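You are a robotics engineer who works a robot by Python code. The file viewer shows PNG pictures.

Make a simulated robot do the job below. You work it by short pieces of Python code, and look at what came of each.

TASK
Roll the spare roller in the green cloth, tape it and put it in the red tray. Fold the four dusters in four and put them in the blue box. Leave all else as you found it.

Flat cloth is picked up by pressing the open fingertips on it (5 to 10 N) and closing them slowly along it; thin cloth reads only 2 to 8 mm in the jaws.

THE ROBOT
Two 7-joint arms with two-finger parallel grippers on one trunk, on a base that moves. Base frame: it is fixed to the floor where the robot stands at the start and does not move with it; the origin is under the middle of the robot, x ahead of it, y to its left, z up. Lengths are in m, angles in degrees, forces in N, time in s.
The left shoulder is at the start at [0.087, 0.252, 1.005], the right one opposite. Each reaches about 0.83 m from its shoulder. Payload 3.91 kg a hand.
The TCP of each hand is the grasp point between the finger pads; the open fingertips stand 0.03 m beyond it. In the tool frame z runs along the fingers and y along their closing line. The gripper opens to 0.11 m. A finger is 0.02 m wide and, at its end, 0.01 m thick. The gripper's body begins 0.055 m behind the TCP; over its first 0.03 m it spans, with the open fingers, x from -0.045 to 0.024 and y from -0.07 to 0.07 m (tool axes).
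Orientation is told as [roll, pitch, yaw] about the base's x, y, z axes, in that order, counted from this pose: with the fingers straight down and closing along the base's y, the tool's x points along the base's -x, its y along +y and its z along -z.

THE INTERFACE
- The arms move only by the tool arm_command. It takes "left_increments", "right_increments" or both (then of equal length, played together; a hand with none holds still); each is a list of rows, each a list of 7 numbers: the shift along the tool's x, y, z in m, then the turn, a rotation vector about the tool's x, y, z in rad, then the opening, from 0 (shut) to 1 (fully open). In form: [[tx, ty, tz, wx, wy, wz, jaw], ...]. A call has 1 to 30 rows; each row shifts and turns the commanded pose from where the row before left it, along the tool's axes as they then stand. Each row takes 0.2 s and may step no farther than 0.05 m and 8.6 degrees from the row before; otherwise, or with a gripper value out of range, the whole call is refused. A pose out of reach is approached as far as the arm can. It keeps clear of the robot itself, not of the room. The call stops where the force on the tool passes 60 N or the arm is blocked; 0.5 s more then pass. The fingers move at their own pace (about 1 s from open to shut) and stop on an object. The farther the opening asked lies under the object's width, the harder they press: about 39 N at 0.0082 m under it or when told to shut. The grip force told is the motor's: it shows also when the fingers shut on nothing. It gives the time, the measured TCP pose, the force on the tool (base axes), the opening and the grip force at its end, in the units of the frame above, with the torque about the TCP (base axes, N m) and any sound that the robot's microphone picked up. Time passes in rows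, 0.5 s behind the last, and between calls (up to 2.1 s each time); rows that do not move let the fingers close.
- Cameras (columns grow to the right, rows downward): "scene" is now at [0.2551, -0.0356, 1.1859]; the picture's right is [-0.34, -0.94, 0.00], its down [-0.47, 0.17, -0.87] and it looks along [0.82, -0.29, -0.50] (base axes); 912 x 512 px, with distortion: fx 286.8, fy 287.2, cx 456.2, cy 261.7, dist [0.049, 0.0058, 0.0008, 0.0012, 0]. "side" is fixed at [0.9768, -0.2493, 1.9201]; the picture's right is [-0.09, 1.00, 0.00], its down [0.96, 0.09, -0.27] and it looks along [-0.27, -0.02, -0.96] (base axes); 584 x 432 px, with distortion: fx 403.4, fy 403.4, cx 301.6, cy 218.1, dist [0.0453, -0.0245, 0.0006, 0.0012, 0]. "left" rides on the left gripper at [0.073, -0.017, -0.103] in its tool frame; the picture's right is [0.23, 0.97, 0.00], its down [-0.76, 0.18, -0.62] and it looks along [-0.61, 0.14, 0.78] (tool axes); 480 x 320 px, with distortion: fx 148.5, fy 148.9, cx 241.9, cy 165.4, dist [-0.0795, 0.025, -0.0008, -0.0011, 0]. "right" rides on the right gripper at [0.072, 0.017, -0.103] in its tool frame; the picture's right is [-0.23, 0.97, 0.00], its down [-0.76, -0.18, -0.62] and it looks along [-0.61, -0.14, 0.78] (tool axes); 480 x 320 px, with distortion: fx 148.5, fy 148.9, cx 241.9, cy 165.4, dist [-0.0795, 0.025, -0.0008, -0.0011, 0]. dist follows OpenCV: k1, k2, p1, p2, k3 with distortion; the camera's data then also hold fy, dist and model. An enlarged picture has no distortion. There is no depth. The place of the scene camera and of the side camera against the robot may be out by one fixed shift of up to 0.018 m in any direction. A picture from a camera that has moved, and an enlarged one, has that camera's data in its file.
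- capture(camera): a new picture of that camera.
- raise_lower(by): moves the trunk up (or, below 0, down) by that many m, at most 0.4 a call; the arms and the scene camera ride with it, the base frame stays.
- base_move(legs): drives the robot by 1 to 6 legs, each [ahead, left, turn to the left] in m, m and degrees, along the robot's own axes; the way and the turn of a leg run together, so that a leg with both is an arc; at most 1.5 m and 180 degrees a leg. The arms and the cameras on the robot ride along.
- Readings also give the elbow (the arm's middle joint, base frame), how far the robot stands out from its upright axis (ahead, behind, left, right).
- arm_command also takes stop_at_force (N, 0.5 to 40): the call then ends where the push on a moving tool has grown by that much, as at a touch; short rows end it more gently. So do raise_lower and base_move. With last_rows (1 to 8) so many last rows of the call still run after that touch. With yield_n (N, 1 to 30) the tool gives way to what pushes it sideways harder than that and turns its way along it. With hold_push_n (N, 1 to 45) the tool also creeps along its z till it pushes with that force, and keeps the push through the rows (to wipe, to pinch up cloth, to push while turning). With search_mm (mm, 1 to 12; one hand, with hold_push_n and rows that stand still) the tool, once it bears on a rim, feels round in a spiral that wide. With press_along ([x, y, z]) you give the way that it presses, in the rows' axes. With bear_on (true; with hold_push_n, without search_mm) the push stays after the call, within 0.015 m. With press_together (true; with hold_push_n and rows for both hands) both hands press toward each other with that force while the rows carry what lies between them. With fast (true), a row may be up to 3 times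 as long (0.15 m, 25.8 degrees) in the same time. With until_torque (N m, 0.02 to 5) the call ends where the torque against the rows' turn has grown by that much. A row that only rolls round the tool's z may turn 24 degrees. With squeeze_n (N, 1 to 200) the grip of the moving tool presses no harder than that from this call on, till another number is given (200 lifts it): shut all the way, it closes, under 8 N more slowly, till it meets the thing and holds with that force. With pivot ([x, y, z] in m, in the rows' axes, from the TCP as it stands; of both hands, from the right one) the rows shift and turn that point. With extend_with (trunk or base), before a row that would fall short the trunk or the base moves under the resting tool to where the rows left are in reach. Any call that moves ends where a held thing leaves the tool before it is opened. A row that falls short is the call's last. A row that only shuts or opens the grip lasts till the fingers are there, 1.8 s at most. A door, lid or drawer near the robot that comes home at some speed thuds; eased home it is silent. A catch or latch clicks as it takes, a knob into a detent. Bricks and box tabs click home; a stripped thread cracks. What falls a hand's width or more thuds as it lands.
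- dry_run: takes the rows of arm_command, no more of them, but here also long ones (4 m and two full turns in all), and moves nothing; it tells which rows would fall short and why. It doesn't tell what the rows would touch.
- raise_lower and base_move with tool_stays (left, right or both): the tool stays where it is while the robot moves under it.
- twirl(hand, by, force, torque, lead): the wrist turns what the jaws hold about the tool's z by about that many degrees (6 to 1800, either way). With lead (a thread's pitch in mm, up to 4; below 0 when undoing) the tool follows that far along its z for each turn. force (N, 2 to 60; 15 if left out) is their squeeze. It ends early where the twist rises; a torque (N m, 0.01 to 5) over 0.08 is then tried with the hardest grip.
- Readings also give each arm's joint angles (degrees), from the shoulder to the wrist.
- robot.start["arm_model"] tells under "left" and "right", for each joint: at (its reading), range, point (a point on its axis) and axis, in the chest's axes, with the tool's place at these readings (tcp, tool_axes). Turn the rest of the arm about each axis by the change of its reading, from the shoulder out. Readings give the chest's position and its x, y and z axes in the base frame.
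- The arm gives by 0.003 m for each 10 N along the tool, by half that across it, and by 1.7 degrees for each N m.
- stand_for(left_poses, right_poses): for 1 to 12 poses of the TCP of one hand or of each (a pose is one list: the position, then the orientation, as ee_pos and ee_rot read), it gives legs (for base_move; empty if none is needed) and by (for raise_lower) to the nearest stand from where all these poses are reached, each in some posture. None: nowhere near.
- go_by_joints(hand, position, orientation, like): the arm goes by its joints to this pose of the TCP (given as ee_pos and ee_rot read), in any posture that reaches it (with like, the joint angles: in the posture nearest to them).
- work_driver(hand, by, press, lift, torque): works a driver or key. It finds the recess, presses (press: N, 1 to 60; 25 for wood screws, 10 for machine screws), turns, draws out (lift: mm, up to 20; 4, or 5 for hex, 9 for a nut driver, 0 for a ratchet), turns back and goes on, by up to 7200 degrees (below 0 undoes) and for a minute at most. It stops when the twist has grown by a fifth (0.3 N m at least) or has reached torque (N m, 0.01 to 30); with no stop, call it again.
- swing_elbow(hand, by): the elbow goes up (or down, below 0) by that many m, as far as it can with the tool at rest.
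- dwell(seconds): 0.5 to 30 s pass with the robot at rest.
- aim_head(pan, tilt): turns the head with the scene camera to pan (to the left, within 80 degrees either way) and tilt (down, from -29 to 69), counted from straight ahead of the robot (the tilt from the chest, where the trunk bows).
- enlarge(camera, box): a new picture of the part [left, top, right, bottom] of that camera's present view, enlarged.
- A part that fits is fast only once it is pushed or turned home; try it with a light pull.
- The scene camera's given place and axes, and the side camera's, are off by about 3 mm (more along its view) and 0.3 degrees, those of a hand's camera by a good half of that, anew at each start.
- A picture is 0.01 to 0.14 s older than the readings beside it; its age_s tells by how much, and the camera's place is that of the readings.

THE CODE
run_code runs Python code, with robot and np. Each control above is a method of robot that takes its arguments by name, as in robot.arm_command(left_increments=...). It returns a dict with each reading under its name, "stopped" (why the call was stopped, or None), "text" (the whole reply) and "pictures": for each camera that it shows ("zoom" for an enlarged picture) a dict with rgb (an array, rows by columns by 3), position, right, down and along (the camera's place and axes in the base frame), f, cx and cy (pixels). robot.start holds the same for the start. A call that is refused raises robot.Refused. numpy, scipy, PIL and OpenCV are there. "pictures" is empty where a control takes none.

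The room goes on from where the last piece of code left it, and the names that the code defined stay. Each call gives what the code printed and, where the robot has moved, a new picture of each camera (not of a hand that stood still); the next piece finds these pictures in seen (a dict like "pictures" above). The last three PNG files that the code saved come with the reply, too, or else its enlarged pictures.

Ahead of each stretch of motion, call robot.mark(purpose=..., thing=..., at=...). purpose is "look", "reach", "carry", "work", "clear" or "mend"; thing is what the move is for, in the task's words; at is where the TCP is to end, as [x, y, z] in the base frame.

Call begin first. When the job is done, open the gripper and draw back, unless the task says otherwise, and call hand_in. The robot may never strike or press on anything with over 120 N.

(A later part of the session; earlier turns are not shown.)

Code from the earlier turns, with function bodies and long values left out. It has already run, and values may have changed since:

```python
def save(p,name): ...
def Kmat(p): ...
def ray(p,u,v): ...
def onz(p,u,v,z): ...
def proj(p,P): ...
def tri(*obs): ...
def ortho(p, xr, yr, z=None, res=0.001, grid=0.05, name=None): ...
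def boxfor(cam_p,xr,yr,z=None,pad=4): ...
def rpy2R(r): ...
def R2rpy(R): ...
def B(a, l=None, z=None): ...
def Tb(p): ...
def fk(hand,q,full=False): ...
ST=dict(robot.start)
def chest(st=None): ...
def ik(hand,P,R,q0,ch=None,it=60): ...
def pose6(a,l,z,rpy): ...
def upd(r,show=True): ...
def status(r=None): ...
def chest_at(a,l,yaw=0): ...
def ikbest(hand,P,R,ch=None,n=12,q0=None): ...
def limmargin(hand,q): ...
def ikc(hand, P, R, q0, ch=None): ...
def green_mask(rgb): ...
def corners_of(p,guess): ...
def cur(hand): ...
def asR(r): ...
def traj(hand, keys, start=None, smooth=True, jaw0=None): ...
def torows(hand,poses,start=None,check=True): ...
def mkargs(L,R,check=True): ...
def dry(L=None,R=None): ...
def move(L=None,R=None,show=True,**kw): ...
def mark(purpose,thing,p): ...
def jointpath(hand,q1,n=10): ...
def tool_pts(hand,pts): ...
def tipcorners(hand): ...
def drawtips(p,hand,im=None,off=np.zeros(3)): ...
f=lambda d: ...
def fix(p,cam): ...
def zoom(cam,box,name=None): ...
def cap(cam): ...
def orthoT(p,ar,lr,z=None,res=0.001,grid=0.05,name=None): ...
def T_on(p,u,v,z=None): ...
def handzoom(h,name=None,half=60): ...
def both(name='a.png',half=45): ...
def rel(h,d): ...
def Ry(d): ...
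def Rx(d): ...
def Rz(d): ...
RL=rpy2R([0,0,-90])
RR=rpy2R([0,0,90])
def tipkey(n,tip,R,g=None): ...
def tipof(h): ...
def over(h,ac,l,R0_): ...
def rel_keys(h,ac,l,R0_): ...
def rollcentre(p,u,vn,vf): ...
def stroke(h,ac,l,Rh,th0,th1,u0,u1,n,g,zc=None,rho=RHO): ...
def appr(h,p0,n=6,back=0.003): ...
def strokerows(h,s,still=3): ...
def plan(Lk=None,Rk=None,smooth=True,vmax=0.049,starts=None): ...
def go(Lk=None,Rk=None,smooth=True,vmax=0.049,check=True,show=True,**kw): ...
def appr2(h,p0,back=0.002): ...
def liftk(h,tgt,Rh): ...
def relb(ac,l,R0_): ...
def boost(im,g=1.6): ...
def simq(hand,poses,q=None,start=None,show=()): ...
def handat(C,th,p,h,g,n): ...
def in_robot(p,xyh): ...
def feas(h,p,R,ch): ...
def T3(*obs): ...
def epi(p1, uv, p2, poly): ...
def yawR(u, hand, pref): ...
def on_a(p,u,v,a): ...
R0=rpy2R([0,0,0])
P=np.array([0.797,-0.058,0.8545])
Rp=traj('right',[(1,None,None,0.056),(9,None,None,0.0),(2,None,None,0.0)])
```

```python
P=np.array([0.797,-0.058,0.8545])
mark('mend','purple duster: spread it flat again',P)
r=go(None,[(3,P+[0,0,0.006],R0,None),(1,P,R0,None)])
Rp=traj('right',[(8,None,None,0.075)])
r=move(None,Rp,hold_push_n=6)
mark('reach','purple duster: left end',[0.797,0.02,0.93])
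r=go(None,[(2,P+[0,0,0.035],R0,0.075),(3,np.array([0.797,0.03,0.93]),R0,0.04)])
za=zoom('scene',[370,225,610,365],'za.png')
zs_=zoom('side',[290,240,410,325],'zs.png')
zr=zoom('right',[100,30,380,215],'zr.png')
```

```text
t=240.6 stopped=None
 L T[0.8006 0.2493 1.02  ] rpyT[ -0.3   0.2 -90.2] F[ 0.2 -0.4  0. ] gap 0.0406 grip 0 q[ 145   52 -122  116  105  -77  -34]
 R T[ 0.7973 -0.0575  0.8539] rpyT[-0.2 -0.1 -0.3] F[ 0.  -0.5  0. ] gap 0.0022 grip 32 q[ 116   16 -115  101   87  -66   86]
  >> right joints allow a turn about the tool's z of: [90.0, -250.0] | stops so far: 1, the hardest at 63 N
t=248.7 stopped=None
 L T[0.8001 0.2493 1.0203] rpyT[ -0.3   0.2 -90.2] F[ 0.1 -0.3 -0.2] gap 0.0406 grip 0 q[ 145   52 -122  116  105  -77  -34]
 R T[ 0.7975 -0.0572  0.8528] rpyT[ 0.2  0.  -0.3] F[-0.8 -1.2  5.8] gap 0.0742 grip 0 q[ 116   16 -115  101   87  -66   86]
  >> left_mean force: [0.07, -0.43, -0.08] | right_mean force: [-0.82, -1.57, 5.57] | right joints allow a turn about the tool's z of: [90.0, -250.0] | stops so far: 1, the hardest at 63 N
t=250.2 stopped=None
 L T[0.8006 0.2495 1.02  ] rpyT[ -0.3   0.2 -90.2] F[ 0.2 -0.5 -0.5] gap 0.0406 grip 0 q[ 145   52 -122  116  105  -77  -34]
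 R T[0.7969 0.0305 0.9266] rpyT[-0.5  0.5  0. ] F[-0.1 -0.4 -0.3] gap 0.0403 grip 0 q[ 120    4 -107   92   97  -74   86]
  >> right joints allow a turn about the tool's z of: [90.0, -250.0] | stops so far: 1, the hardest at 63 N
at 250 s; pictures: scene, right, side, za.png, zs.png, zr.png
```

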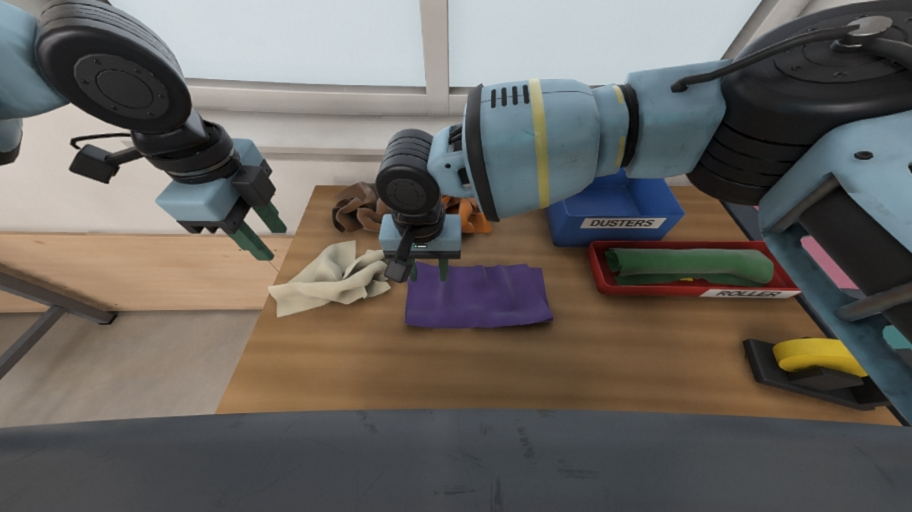

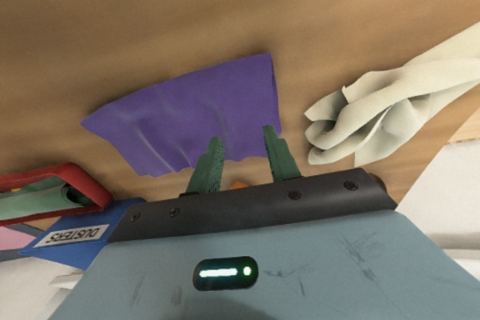

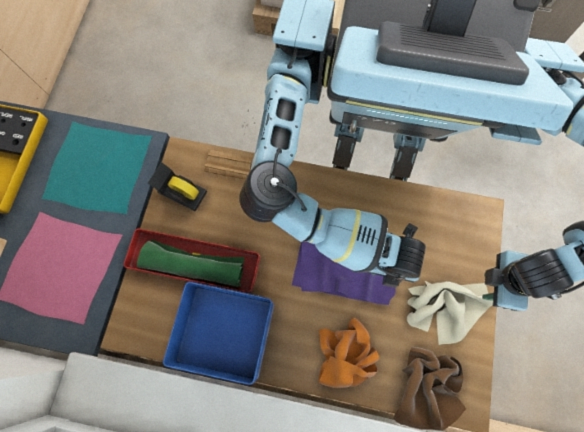

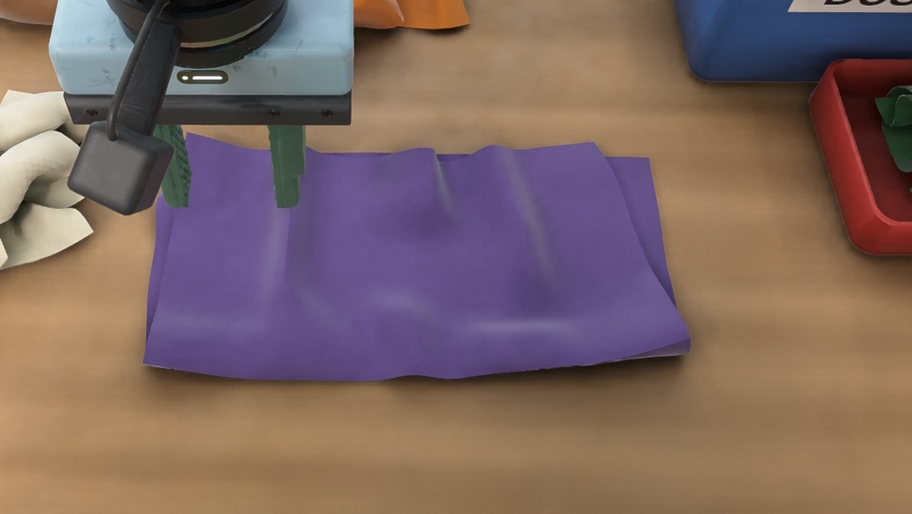

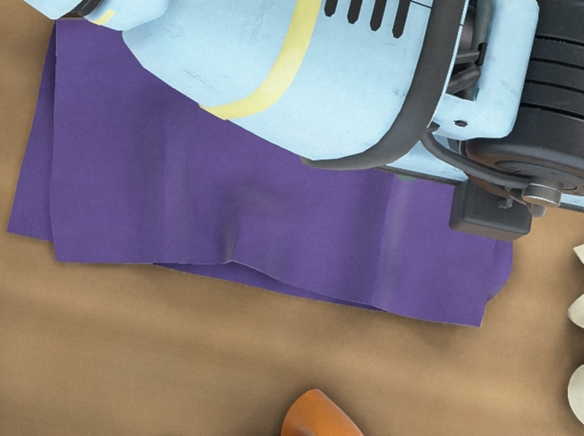

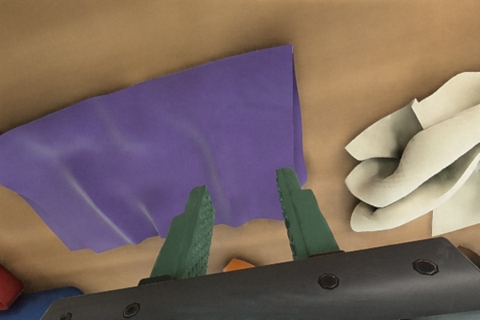

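```python
print('NL',T3((za,143,363),(zr,293,44)))
print('top FL',T3((za,188,133),(zs_,481,326)))
print('top FR',T3((za,594,142),(zs_,56,260)),'bot FR',T3((za,649,158),(zs_,8,231)))
for uv in [(147,300),(152,250),(156,205)]: print('bot',T_on(za,*uv,0.822))
for uv in [(158,300),(166,250),(170,225)]: print('top',T_on(za,*uv,0.826))
for uv in [(298,80),(302,130),(305,170)]: print('botR',T_on(zr,*uv,0.822))
print(T_on(zr,345,148,0.822))
zl=zoom('left',[195,135,275,195],'zl.png')
zr2=zoom('right',[230,40,330,150],'zr2.png')
```

```text
NL (array([0.7319, 0.0743, 0.843 ]), [0.0022, 0.0022])
top FL (array([0.8692, 0.0632, 0.8404]), [0.0006, 0.0006])
top FR (array([ 0.8784, -0.1683,  0.8208]), [0.0002, 0.0002]) bot FR (array([ 0.8679, -0.1979,  0.8204]), [0.0006, 0.0006])
bot [0.7756 0.0779 0.822 ]
bot [0.8052 0.0785 0.822 ]
bot [0.8333 0.0793 0.822 ]
top [0.7737 0.0715 0.826 ]
top [0.803  0.0702 0.826 ]
top [0.8184 0.0696 0.826 ]
botR [0.7541 0.0813 0.822 ]
botR [0.79   0.0815 0.822 ]
botR [0.8257 0.0816 0.822 ]
[0.8132 0.1165 0.822 ]
at 250 s; pictures: zl.png, zr2.png
```

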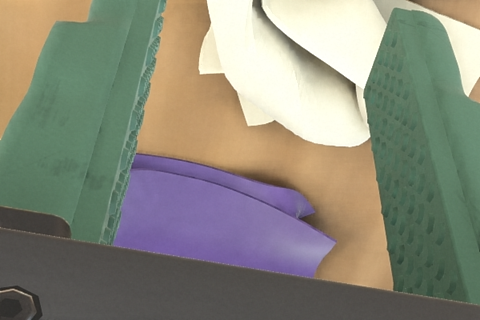

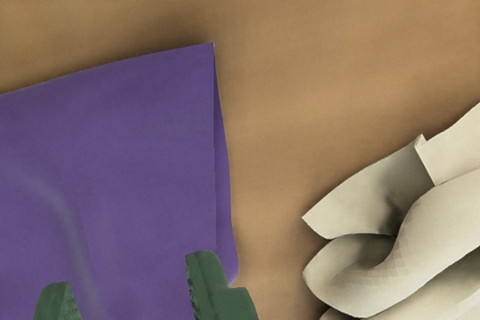

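```python
Rp_=Rx(-1)@R0
P=np.array([0.792,0.070,0.8525])
mark('reach','purple duster: left end',P)
r=go(None,[(2,P+[0,0,0.025],Rp_,0.034),(2,P,Rp_,0.034)])
Pc=cur('right')[0]
Rp=traj('right',[(6,Pc+[0,-0.016,0],None,0.0),(2,None,None,0.0)],smooth=False)
r=move(None,Rp,hold_push_n=8)
za=zoom('scene',[370,225,610,365],'za.png')
zr=zoom('right',[170,60,310,180],'zr.png')
```

```text
t=251.4 stopped=None
 L T[0.8006 0.2494 1.02  ] rpyT[ -0.3   0.2 -90.2] F[ 0.  -0.2 -0.1] gap 0.0406 grip 0 q[ 145   52 -122  116  105  -77  -34]
 R T[0.7923 0.0694 0.8532] rpyT[-0.4 -0.3  0. ] F[ 0.1 -0.5  0.2] gap 0.0346 grip 0 q[ 112   -4 -112   82   92  -69   87]
  >> right joints allow a turn about the tool's z of: [80.0, -260.0] | stops so far: 1, the hardest at 63 N
t=253.1 stopped=None
 L T[0.8    0.2493 1.0202] rpyT[ -0.3   0.2 -90.2] F[-0.2 -0.3 -0.1] gap 0.0406 grip 0 q[ 145   52 -122  116  105  -77  -34]
 R T[0.7926 0.0548 0.8531] rpyT[-0.3 -0.6  0.1] F[-0.1  1.7  7.9] gap 0.0019 grip 39 q[ 113   -2 -112   85   91  -68   88]
  >> left_mean force: [0.04, -0.18, -0.09] | right_mean force: [-0.23, 1.61, 7.57] | right joints allow a turn about the tool's z of: [80.0, -260.0] | stops so far: 1, the hardest at 63 N
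at 253 s; pictures: scene, right, side, za.png, zr.png
```

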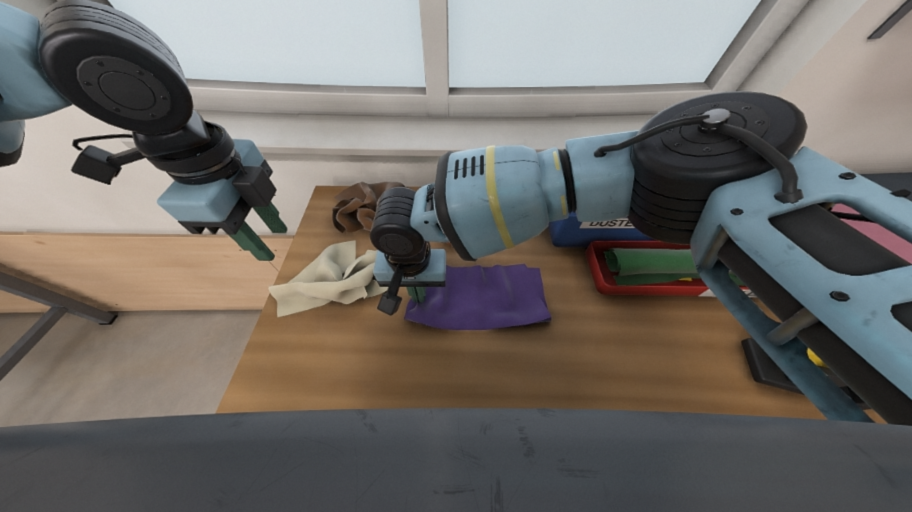

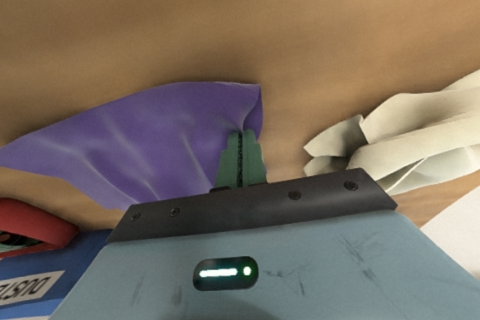

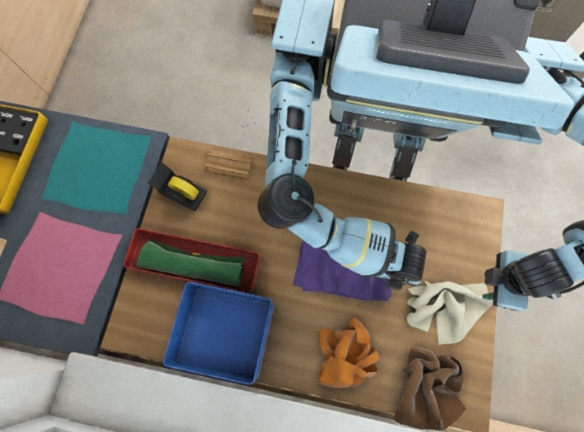

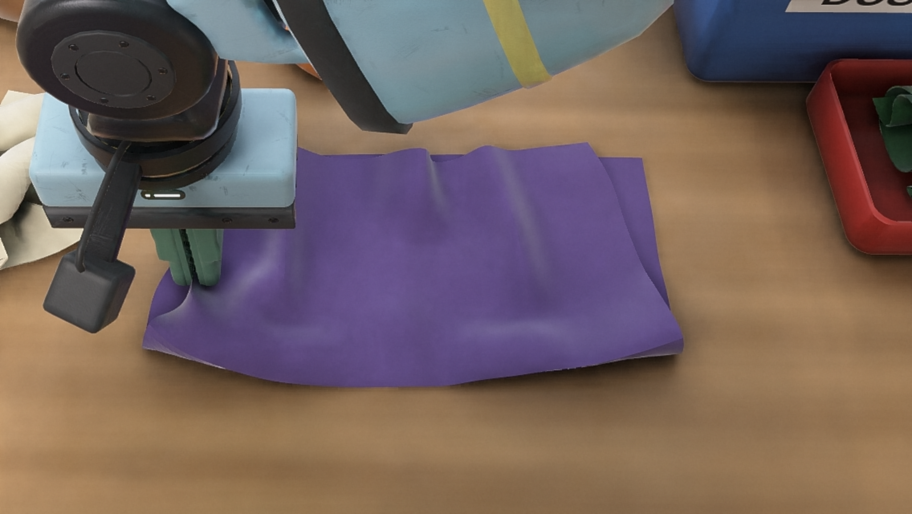

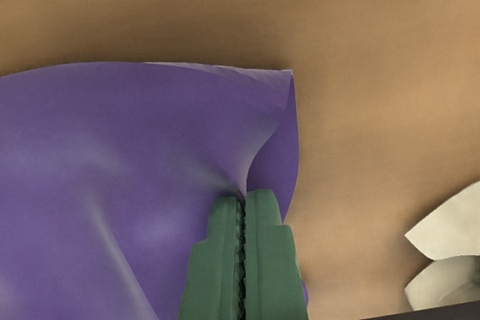

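```python
Pr,Rr=cur('right')
Rpre=Rx(60)@RR
Rk=[(3,Pr+[0,0.014,0.003],None,0.03),(2,Pr+[0,0.02,0.04],None,0.04),(8,np.array([0.79,-0.17,1.0]),Rx(25)@rpy2R([0,0,55]),0.06),(6,np.array([0.78,-0.29,1.03]),Rpre,0.07)]
RLc=Rx(-20)@RL
Lk=[(7,None,None,0.04),(12,np.array([0.742,-0.135,0.915]),RLc,0.04)]
Lp,Rp=plan(Lk,Rk)
for i,(x,y) in enumerate(zip(Lp,Rp)): 
    if i%2==0: print(i,np.round(x[0],3),np.round(y[0],3))
simq('right',Rp,show=(12,len(Rp)-1)); simq('left',Lp,show=(len(Lp)-1,))
dry(Lp,Rp)
```

```text
0 [0.8   0.249 1.02 ] [0.793 0.057 0.853]
2 [0.8   0.249 1.02 ] [0.793 0.062 0.854]
4 [0.8   0.249 1.02 ] [0.793 0.066 0.855]
6 [0.8   0.249 1.02 ] [0.793 0.069 0.856]
8 [0.796 0.225 1.013] [0.793 0.07  0.858]
10 [0.787 0.163 0.996] [0.793 0.072 0.862]
12 [0.774 0.079 0.974] [0.793 0.073 0.866]
14 [ 0.761 -0.008  0.95 ] [0.793 0.074 0.872]
16 [ 0.75  -0.083  0.929] [0.793 0.074 0.88 ]
18 [ 0.743 -0.129  0.917] [0.793 0.075 0.888]
20 [ 0.742 -0.135  0.915] [0.793 0.067 0.901]
22 [ 0.742 -0.135  0.915] [0.792 0.014 0.928]
24 [ 0.742 -0.135  0.915] [ 0.791 -0.064  0.961]
26 [ 0.742 -0.135  0.915] [ 0.791 -0.141  0.99 ]
28 [ 0.742 -0.135  0.915] [ 0.789 -0.193  1.007]
30 [ 0.742 -0.135  0.915] [ 0.786 -0.236  1.019]
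32 [ 0.742 -0.135  0.915] [ 0.782 -0.274  1.028]
12 [ 113.   -5. -110.   83.   92.  -70.   87.] 0.0 [ 0.7464 -0.2131  1.161 ]
33 [105.  80. -89. 112. 145. -59. -78.] 0.0 [ 0.5058 -0.592   1.1592]
33 [ 123.    1. -113.  101.   93.  -46.    8.] 0.0 [0.7434 0.2129 1.217 ]
Traceback (most recent call last):
  File "code118", line 10, in <module>
    dry(Lp,Rp)
    ~~~^^^^^^^
  File "code12", line 34, in dry
    r=robot.dry_run(**mkargs(L,R,False));print('DRY:',r['text'][:700]);return r
Refused: the rows must be a list of 1 to 30 entries
at 253 s; pictures: none, as the robot has not moved
```

```python
Pl,Rl=cur('left')
Rk=[(2,Pr+[0,0.014,0.003],None,0.03),(2,Pr+[0,0.018,0.04],None,0.04),(8,np.array([0.79,-0.19,1.0]),Rx(25)@rpy2R([0,0,52]),0.06),(7,np.array([0.78,-0.31,1.03]),Rpre,0.07)]
Lk=[(2,Pl,None,0.04),(2,Pl,None,0.04),(8,np.array([0.765,0.09,0.975]),Rx(-10)@RL,0.04),(7,np.array([0.742,-0.125,0.915]),RLc,0.04)]
Lp,Rp=plan(Lk,Rk)
for i,(x,y) in enumerate(zip(Lp,Rp)): 
    if i%2==0: print(i,np.round(x[0],3),np.round(y[0],3),round(float(np.linalg.norm(x[0]-y[0])),3))
simq('right',Rp,show=(12,len(Rp)-1)); simq('left',Lp,show=(len(Lp)-1,))
dry(Lp,Rp)
```

```text
0 [0.8   0.249 1.02 ] [0.793 0.063 0.854] 0.25
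2 [0.8   0.249 1.02 ] [0.793 0.072 0.871] 0.232
4 [0.799 0.245 1.019] [0.793 0.064 0.909] 0.212
6 [0.792 0.216 1.011] [0.792 0.005 0.941] 0.222
8 [0.78  0.169 0.997] [ 0.791 -0.081  0.97 ] 0.251
10 [0.769 0.115 0.982] [ 0.791 -0.162  0.992] 0.278
12 [0.761 0.065 0.968] [ 0.789 -0.212  1.006] 0.281
14 [0.754 0.008 0.952] [ 0.787 -0.252  1.018] 0.27
16 [ 0.748 -0.056  0.934] [ 0.784 -0.285  1.027] 0.25
18 [ 0.742 -0.125  0.915] [ 0.78 -0.31  1.03] 0.221
12 [120.  63. -98. 121. 108. -61.  -3.] 0.0 [ 0.5971 -0.5511  1.1876]
18 [107.  82. -91. 110. 146. -62. -81.] 0.0 [ 0.4978 -0.5941  1.1612]
18 [ 123.    2. -113.  103.   92.  -46.    8.] 0.0 [0.744  0.2231 1.2166]
DRY: every row is in reach
at 253 s; pictures: scene, side
```

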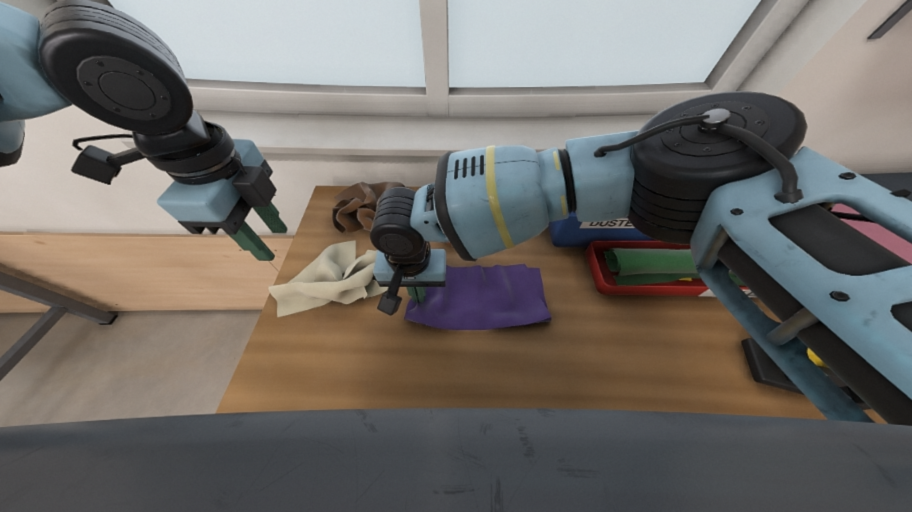

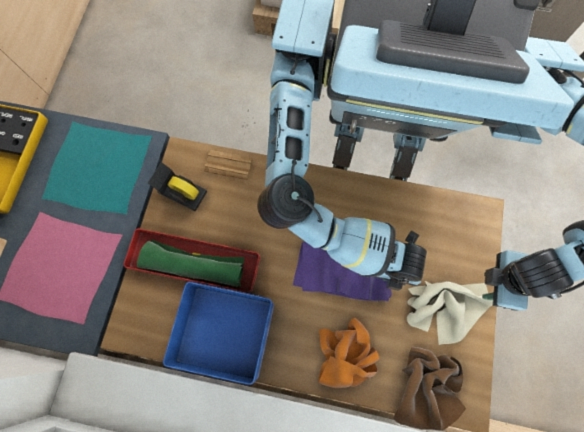

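```python
mark('work','purple duster: left end',Pr+[0,0,0.025])
r=go(None,[(2,Pr+[0,0.003,0.024],None,None)])
za=zoom('scene',[370,225,610,365],'za.png')
zr=zoom('right',[170,60,310,180],'zr.png')
```

```text
t=254.0 stopped=None
 L T[0.8006 0.2494 1.0202] rpyT[ -0.3   0.2 -90.2] F[ 0.1 -0.2 -0.2] gap 0.0406 grip 0 q[ 145   52 -122  116  105  -77  -34]
 R T[0.7928 0.0569 0.8734] rpyT[-0.6 -0.5  0.1] F[-0.1 -0.4 -0.4] gap 0.0019 grip 39 q[ 114   -2 -110   86   92  -71   88]
  >> right joints allow a turn about the tool's z of: [80.0, -260.0] | stops so far: 1, the hardest at 63 N
at 254 s; pictures: scene, right, side, za.png, zr.png
```

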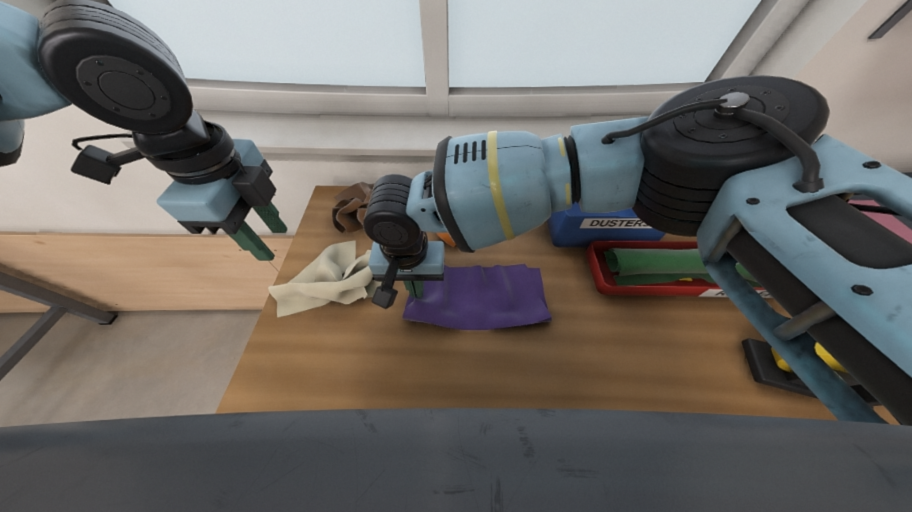

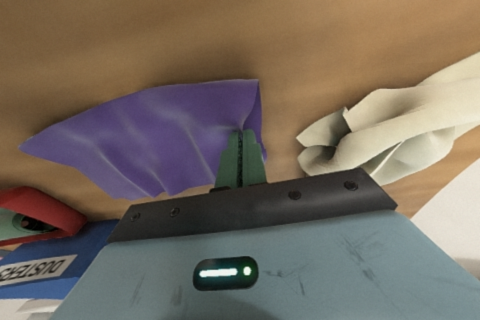

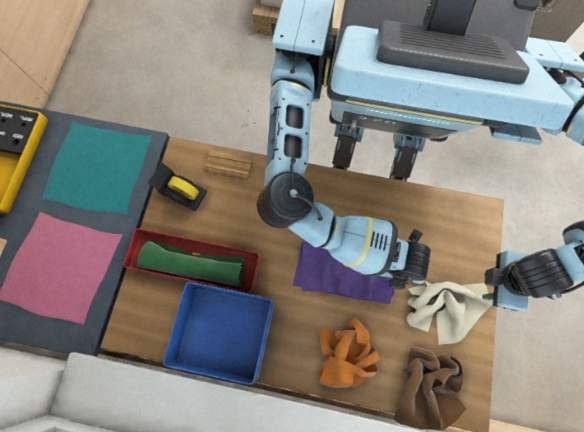

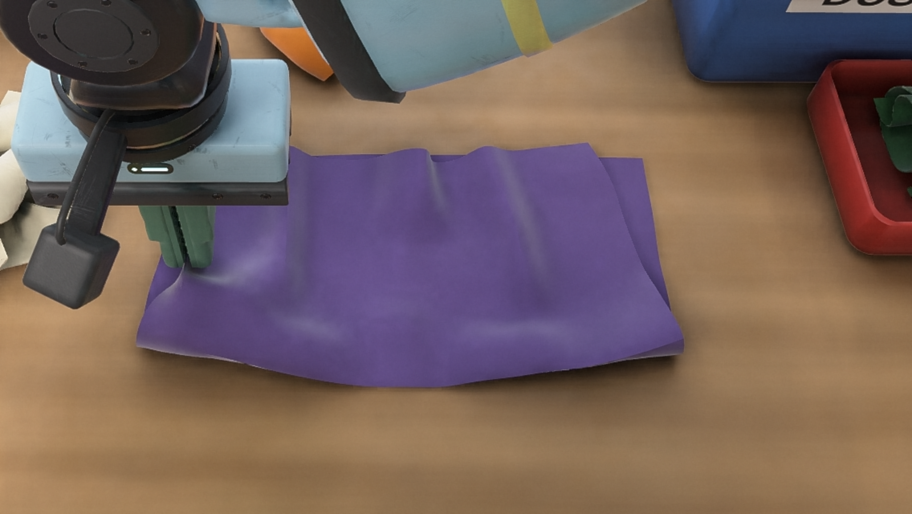

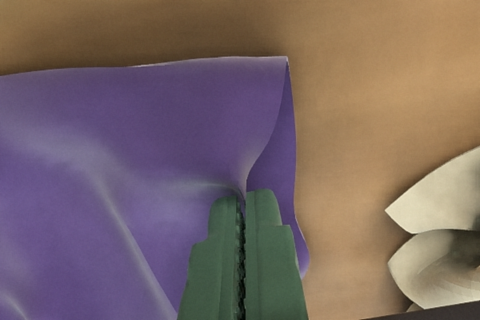

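```python
Pq=np.array([0.792,0.068,0.862])
Rk=[(2,Pq,R0,0.0),(2,Pq+[0,0.012,0.002],None,0.03),(2,Pq+[0,0.016,0.04],None,0.04),(8,np.array([0.79,-0.19,1.0]),Rx(25)@rpy2R([0,0,52]),0.06),(7,np.array([0.78,-0.31,1.03]),Rpre,0.07)]
Lk=[(2,Pl,None,0.04),(2,Pl,None,0.04),(2,Pl,None,0.04),(8,np.array([0.765,0.09,0.975]),Rx(-10)@RL,0.04),(7,np.array([0.742,-0.125,0.915]),RLc,0.04)]
mark('reach','purple duster: crease',[0.742,-0.125,0.915])
r=go(Lk,Rk)
za=zoom('scene',[440,240,600,350],'za.png')
zl=zoom('left',[150,70,330,190],'zl.png')
zr=zoom('right',[140,10,340,150],'zr.png')
```

```text
t=259.2 stopped=None
 L T[ 0.7422 -0.1248  0.9139] rpyT[  0.1 -19.8 -90.2] F[-0.7  0.1  0. ] gap 0.0406 grip 0 q[ 125    2 -113  103   93  -46    8]
 R T[ 0.7794 -0.3106  1.0299] rpyT[ -0.3 -59.9  90.1] F[-0.2 -2.  -0.6] gap 0.0701 grip 0 q[106  82 -88 110 146 -63 -79]
  >> left joints allow a turn about the tool's z of: [180.0, -170.0] | right joints allow a turn about the tool's z of: [250.0, -90.0] | stops so far: 1, the hardest at 63 N
at 259 s; pictures: scene, right, left, side, za.png, zl.png, zr.png
```

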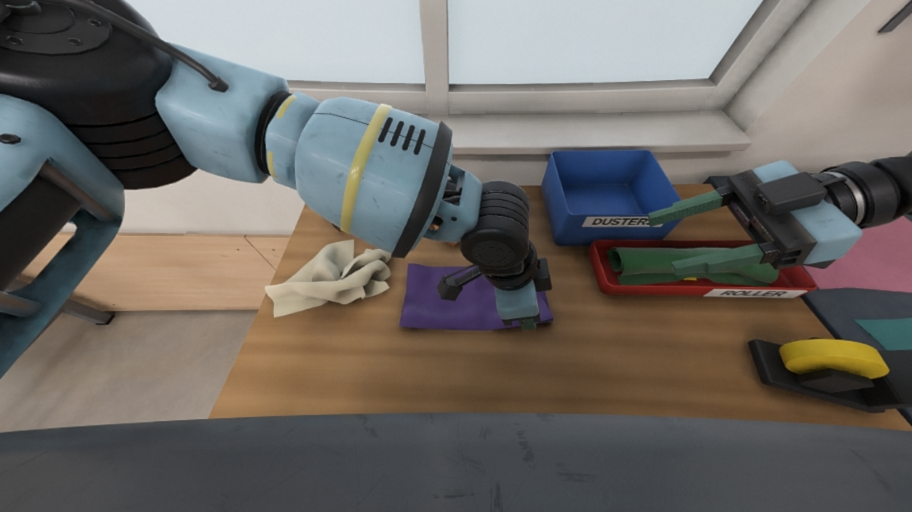

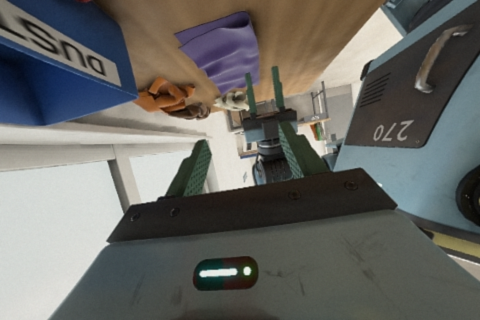

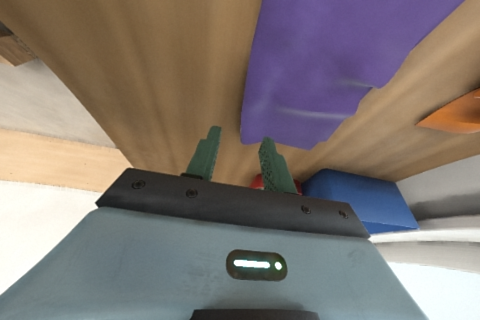

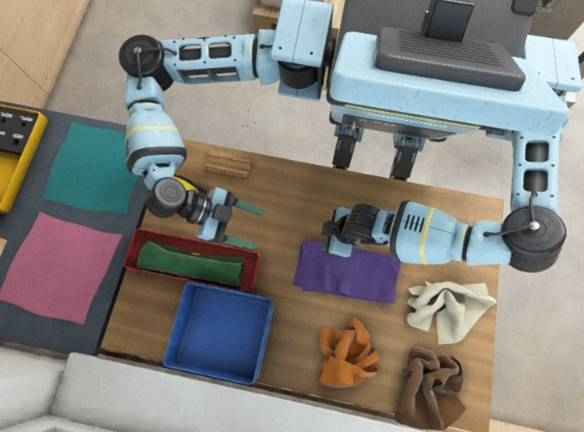

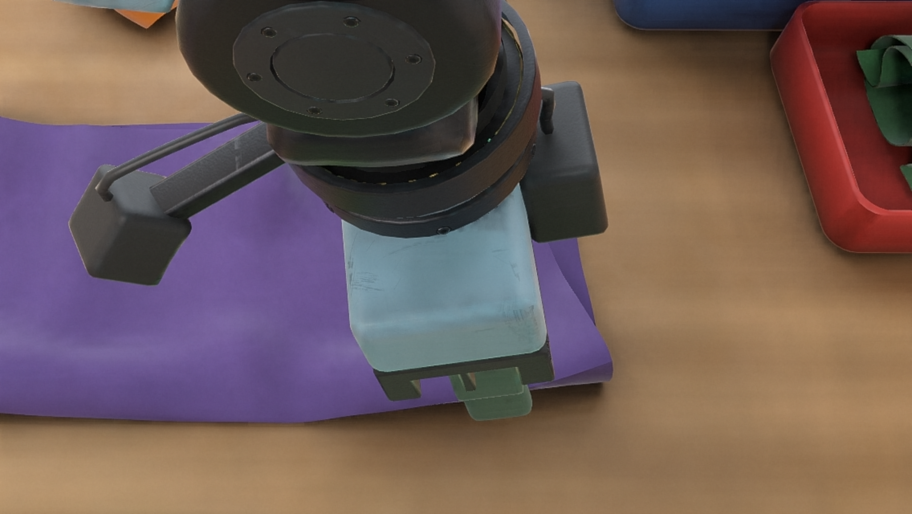

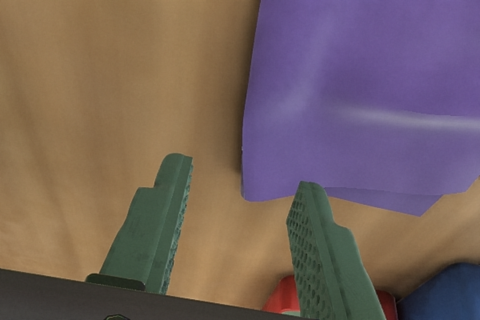

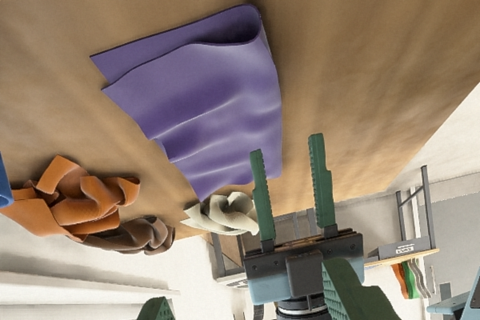

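```python
for uv in [(250,70),(245,110),(242,150),(243,195)]: print(T_on(zl,*uv,0.831),T_on(zl,*uv,0.836))
for uv in [(300,421),(440,402),(600,381)]: print('s',T_on(za,*uv,0.829))
print(T3((za,612,368),(zr,262,22)))
```

```text
[ 0.7366 -0.1178  0.831 ] [ 0.7362 -0.1147  0.836 ]
[ 0.7388 -0.1383  0.831 ] [ 0.7384 -0.1345  0.836 ]
[ 0.7426 -0.1634  0.831 ] [ 0.7421 -0.1588  0.836 ]
[ 0.7507 -0.1989  0.831 ] [ 0.7499 -0.1932  0.836 ]
s [ 0.7275 -0.0729  0.829 ]
s [ 0.7355 -0.1267  0.829 ]
s [ 0.7445 -0.1893  0.829 ]
(array([ 0.7442, -0.1927,  0.8365]), [0.0023, 0.0023])
at 259 s; pictures: none, as the robot has not moved
```

```python
Rc=Ry(-4)@Rx(-10)@RL
tip=np.array([0.750,-0.150,0.8268])
mark('reach','purple duster: crease',tip-0.03*Rc[:,2])
r=go([tipkey(2,tip+[-0.002,0.003,0.03],Rc,0.036),tipkey(2,tip,Rc,0.036)],None)
Pc=cur('left')[0]
Lp=traj('left',[(6,Pc+[0.014,0,0],None,0.0),(2,None,None,0.0)],smooth=False)
r=move(Lp,None,hold_push_n=5)
zl=zoom('left',[170,60,310,180],'zl.png')
zr=zoom('right',[160,0,300,100],'zr.png')
```

```text
t=260.5 stopped=None
 L T[ 0.7482 -0.1447  0.8565] rpyT[  4.2 -10.2 -90.4] F[-0.4 -0.1  0.1] gap 0.0358 grip 0 q[ 122   -9 -118   93   90  -52   12]
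 R T[ 0.7794 -0.3106  1.03  ] rpyT[ -0.3 -59.8  90.1] F[-0.5 -2.1 -0.5] gap 0.0701 grip 0 q[106  82 -88 110 146 -63 -79]
  >> left joints allow a turn about the tool's z of: [180.0, -160.0] | stops so far: 1, the hardest at 63 N
t=262.2 stopped=None
 L T[ 0.7614 -0.1459  0.8542] rpyT[  4.3 -10.3 -90.6] F[-2.   0.1  5.1] gap 0.0067 grip 5 q[ 120   -8 -118   90   90  -52    8]
 R T[ 0.7791 -0.3106  1.03  ] rpyT[ -0.3 -59.8  90.1] F[-0.3 -2.2 -0.7] gap 0.0701 grip 0 q[106  82 -88 110 146 -63 -79]
  >> left_mean force: [-1.8, 0.06, 5.05] | right_mean force: [-0.3, -2.12, -0.6] | left joints allow a turn about the tool's z of: [180.0, -160.0] | stops so far: 1, the hardest at 63 N
at 262 s; pictures: scene, left, side, zl.png, zr.png
```

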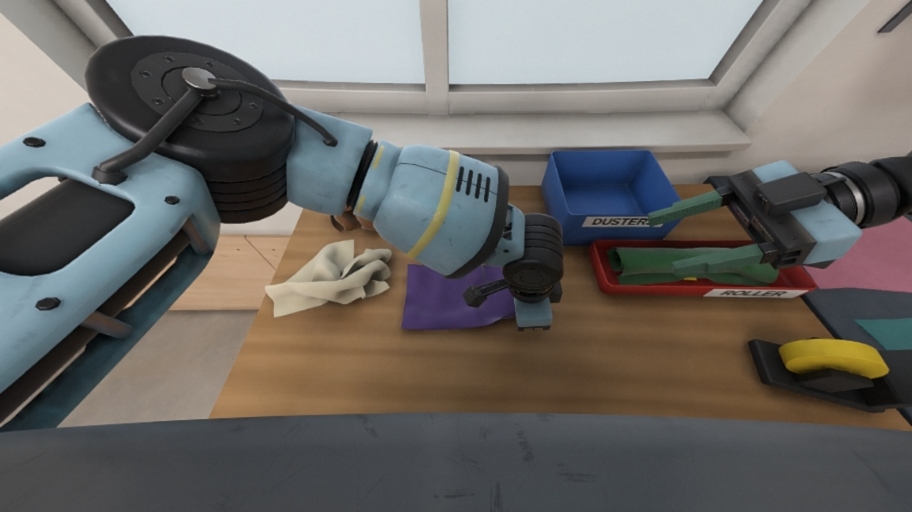

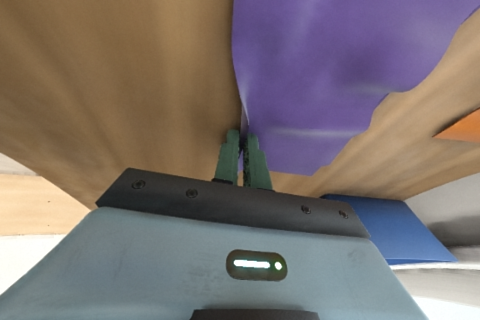

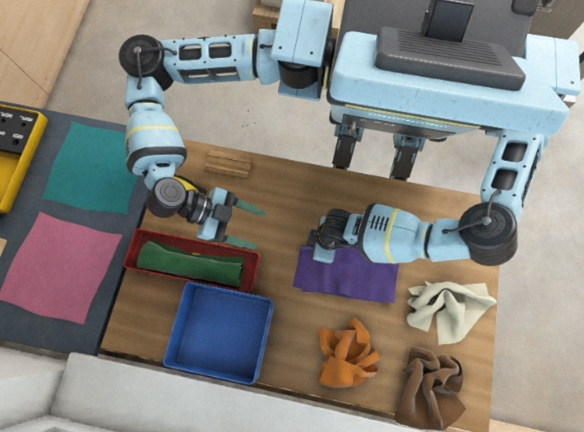

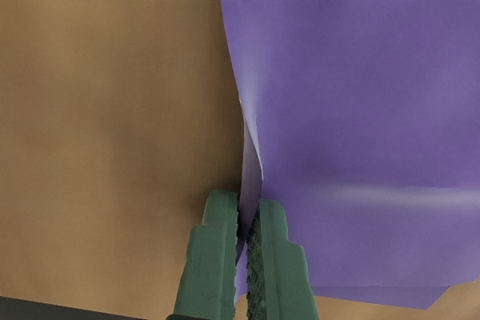

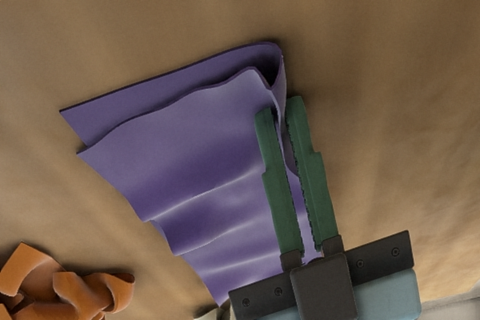

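```python
r=go([(1,None,None,0.0)],None)
Rh=Rx(-30)@RL
tip=np.array([0.79,-0.115,1.0])
mark('work','purple duster: lift its end for the second fold',tip-0.03*Rh[:,2])
if ST['left_grasp_force']>20:
    r=go([tipkey(3,np.array([0.768,-0.145,0.89]),Rx(-15)@RL,0.0),tipkey(4,tip,Rh,0.0)],None)
za=zoom('scene',[400,200,620,350],'za.png')
zr=zoom('right',[160,10,340,170],'zr.png')
zs_=zoom('side',[280,220,420,320],'zs.png')
```

```text
t=262.6 stopped=None
 L T[ 0.7614 -0.1459  0.8542] rpyT[  4.3 -10.3 -90.6] F[-1.9  0.   5.1] gap 0.0067 grip 5 q[ 120   -8 -118   90   90  -52    8]
 R T[ 0.7791 -0.3106  1.03  ] rpyT[ -0.3 -59.8  90.1] F[-0.3 -2.1 -0.6] gap 0.0701 grip 0 q[106  82 -88 110 146 -63 -79]
  >> left_mean force: [-1.83, 0.03, 5.06] | right_mean force: [-0.3, -2.11, -0.6] | left joints allow a turn about the tool's z of: [180.0, -160.0] | stops so far: 1, the hardest at 63 N
at 263 s; pictures: scene, side, za.png, zr.png, zs.png
```

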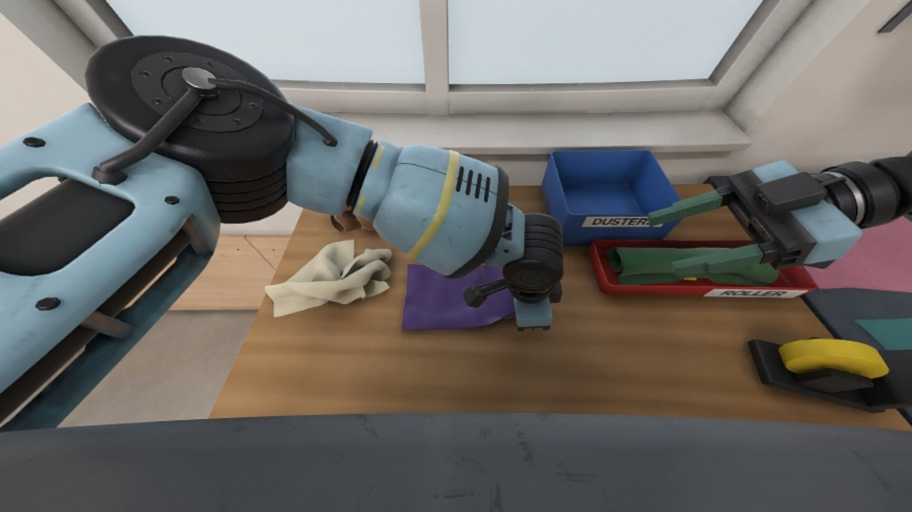

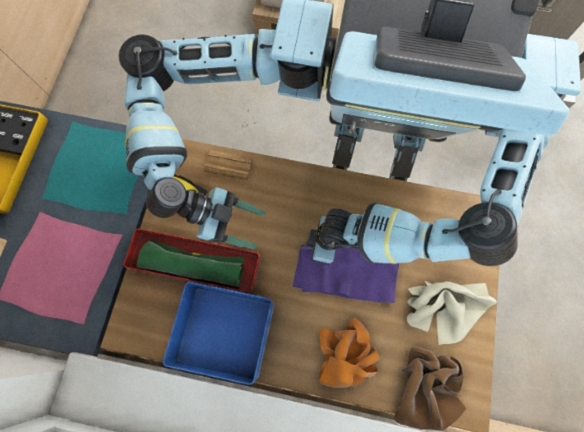

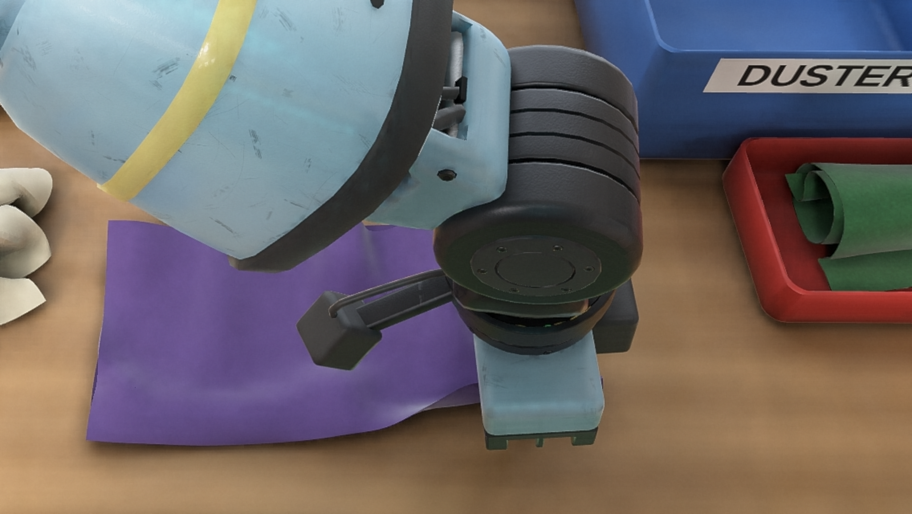

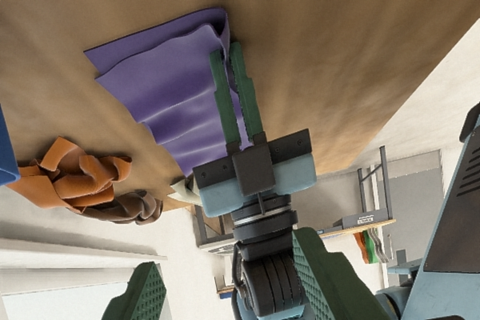

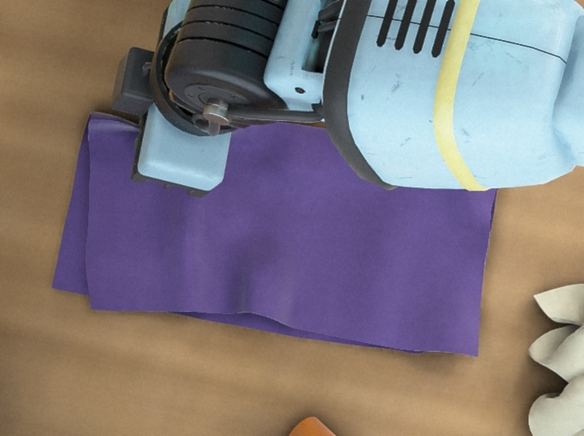

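```python
print([round(x[2],4) for x in Lp])
r=robot.arm_command(left_increments=[[0,0,0,0,0,0,0.0]]*2, squeeze_n=200)
upd(r)
print(r['text'][:1200])
```

```text
[np.float64(0.2727), np.float64(0.2182), np.float64(0.1636), np.float64(0.1091), np.float64(0.0545), np.float64(0.0), np.float64(0.0), np.float64(0.0)]
t=263.1 stopped=None
 L T[ 0.7614 -0.1459  0.8542] rpyT[  4.3 -10.3 -90.6] F[-2.   0.1  4.9] gap 0.0067 grip 5 q[ 120   -8 -118   90   90  -52    8]
 R T[ 0.7791 -0.3106  1.03  ] rpyT[ -0.3 -59.8  90.1] F[-0.2 -2.2 -0.6] gap 0.0701 grip 0 q[106  82 -88 110 146 -63 -79]
clock: 263.1
left_ee_pos: [0.7408, -0.2286, 0.8542]
left_ee_rot: [4.3, -10.3, -96.9]
left_force: [-2.0, 0.1, 4.9]
left_mean force: [-1.81, 0.03, 5.01]
left_torque: [0.0, -0.08, 0.02]
left_finger_gap: 0.0067
left_grasp_force: 4.6
left_joint angles: [120.5, -8.4, -117.6, 90.3, 90.3, -51.8, 8.4]
left_elbow: [0.7549, 0.0788, 1.183]
right_ee_pos: [0.7403, -0.3942, 1.03]
right_ee_rot: [-0.3, -59.8, 83.8]
right_force: [-0.2, -2.2, -0.6]
right_mean force: [-0.31, -2.13, -0.59]
right_torque: [0.18, -0.03, -0.03]
right_finger_gap: 0.0701
right_grasp_force: 0.0
right_joint angles: [106.3, 82.5, -87.7, 110.5, 145.5, -62.7, -79.2]
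right_elbow: [0.4278, -0.6458, 1.153]
left joints allow a turn about the tool's z of: [180.0, -160.0]
trunk travel left (down, up): [-0.424, 0.09]
robot x, y, heading: [0.3566, -0.06, -6.0]
stands out: [0.47, 0.28, 0.31, 0.64]
chest position: [0.3957, -0.0617, 1.1699]
chest axes: [[0.907, -0.0927, -0.4109], [0.1017, 0.9948, -0.0001], [0.4087, -0.0417, 0.9117]]
head pan, tilt: [0.0, 55.0]
stops so far: 1, the hardest at 63 N
at 263 s; pictures: scene, side
```

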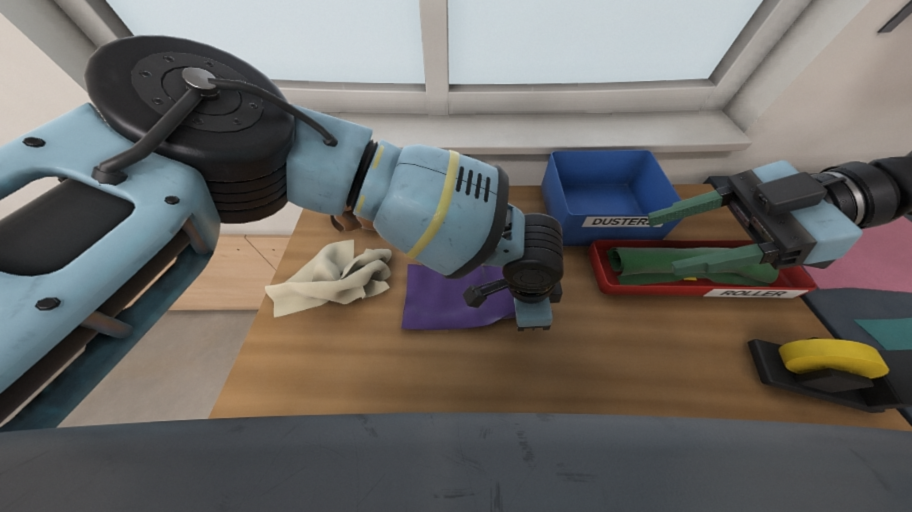

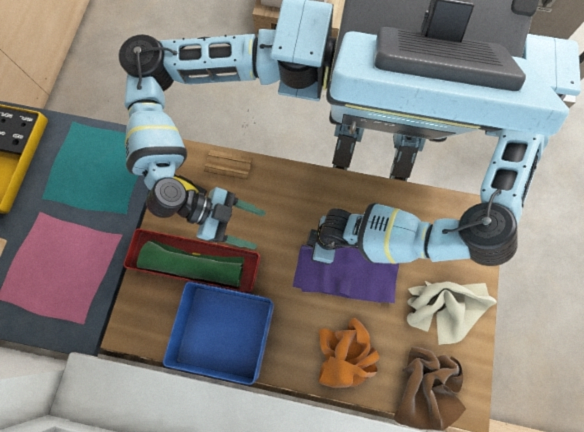

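```python
mark('mend','purple duster: shut the jaws fully on the crease',cur('left')[0])
r=robot.arm_command(left_increments=[[0,0,0,0,0,0,0.013/0.11],[0,0,0,0,0,0,0.0],[0,0,0,0,0,0,0.0]])
upd(r)
zl=zoom('left',[170,60,310,180],'zl.png')
```

```text
t=264.7 stopped=None
 L T[ 0.7613 -0.1459  0.8547] rpyT[  4.3 -10.2 -90.6] F[-0.3  0.1  0.5] gap 0.0022 grip 39 q[ 121   -8 -118   90   90  -52    8]
 R T[ 0.7794 -0.3106  1.03  ] rpyT[ -0.3 -59.8  90. ] F[-0.4 -2.2 -0.6] gap 0.0701 grip 0 q[106  82 -88 110 146 -63 -79]
at 265 s; pictures: scene, left, side, zl.png
```

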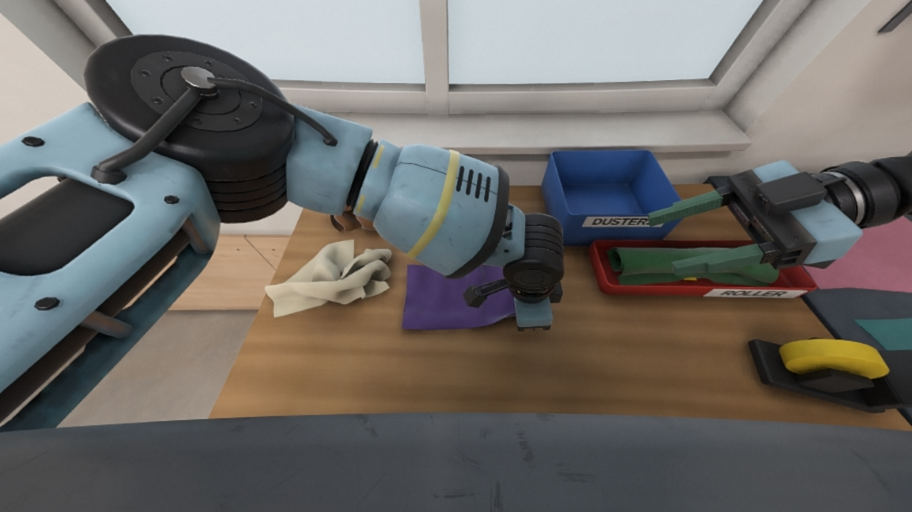

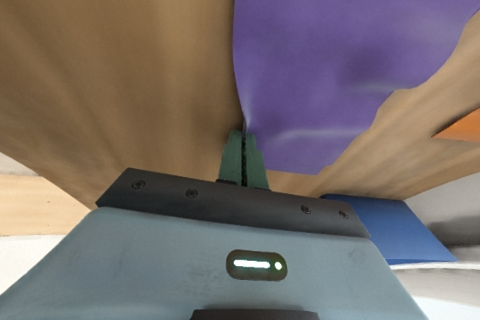

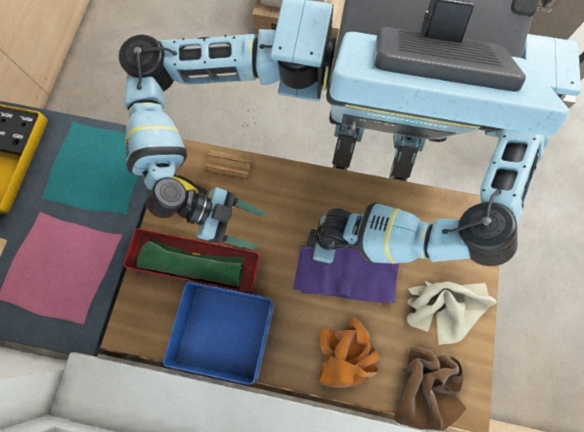

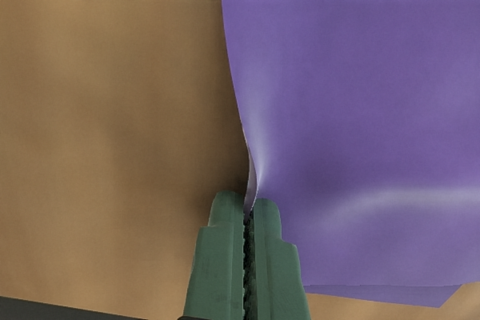

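```python
Rh=Rx(-30)@RL
tip=np.array([0.79,-0.115,1.0])
mark('work','purple duster: lift its end for the second fold',tip-0.03*Rh[:,2])
r=go([tipkey(3,np.array([0.768,-0.145,0.89]),Rx(-15)@RL,0.0),tipkey(4,tip,Rh,0.0)],None)
za=zoom('scene',[400,200,620,350],'za.png')
zr=zoom('right',[160,10,340,170],'zr.png')
zs_=zoom('side',[280,220,420,320],'zs.png')
```

```text
t=266.6 stopped=None
 L T[ 0.7913 -0.1001  1.0237] rpyT[  0.2 -29.7 -90.1] F[-1.   0.2 -0.2] gap 0.0022 grip 39 q[ 128   15 -100  103  104  -51   -6]
 R T[ 0.7799 -0.3109  1.0293] rpyT[  0.5 -59.9  89.4] F[-0.3 -2.1 -0.7] gap 0.0701 grip 0 q[106  82 -88 110 146 -63 -79]
  >> left joints allow a turn about the tool's z of: [160.0, -210.0] | stops so far: 1, the hardest at 63 N
at 267 s; pictures: scene, left, side, za.png, zr.png, zs.png
```

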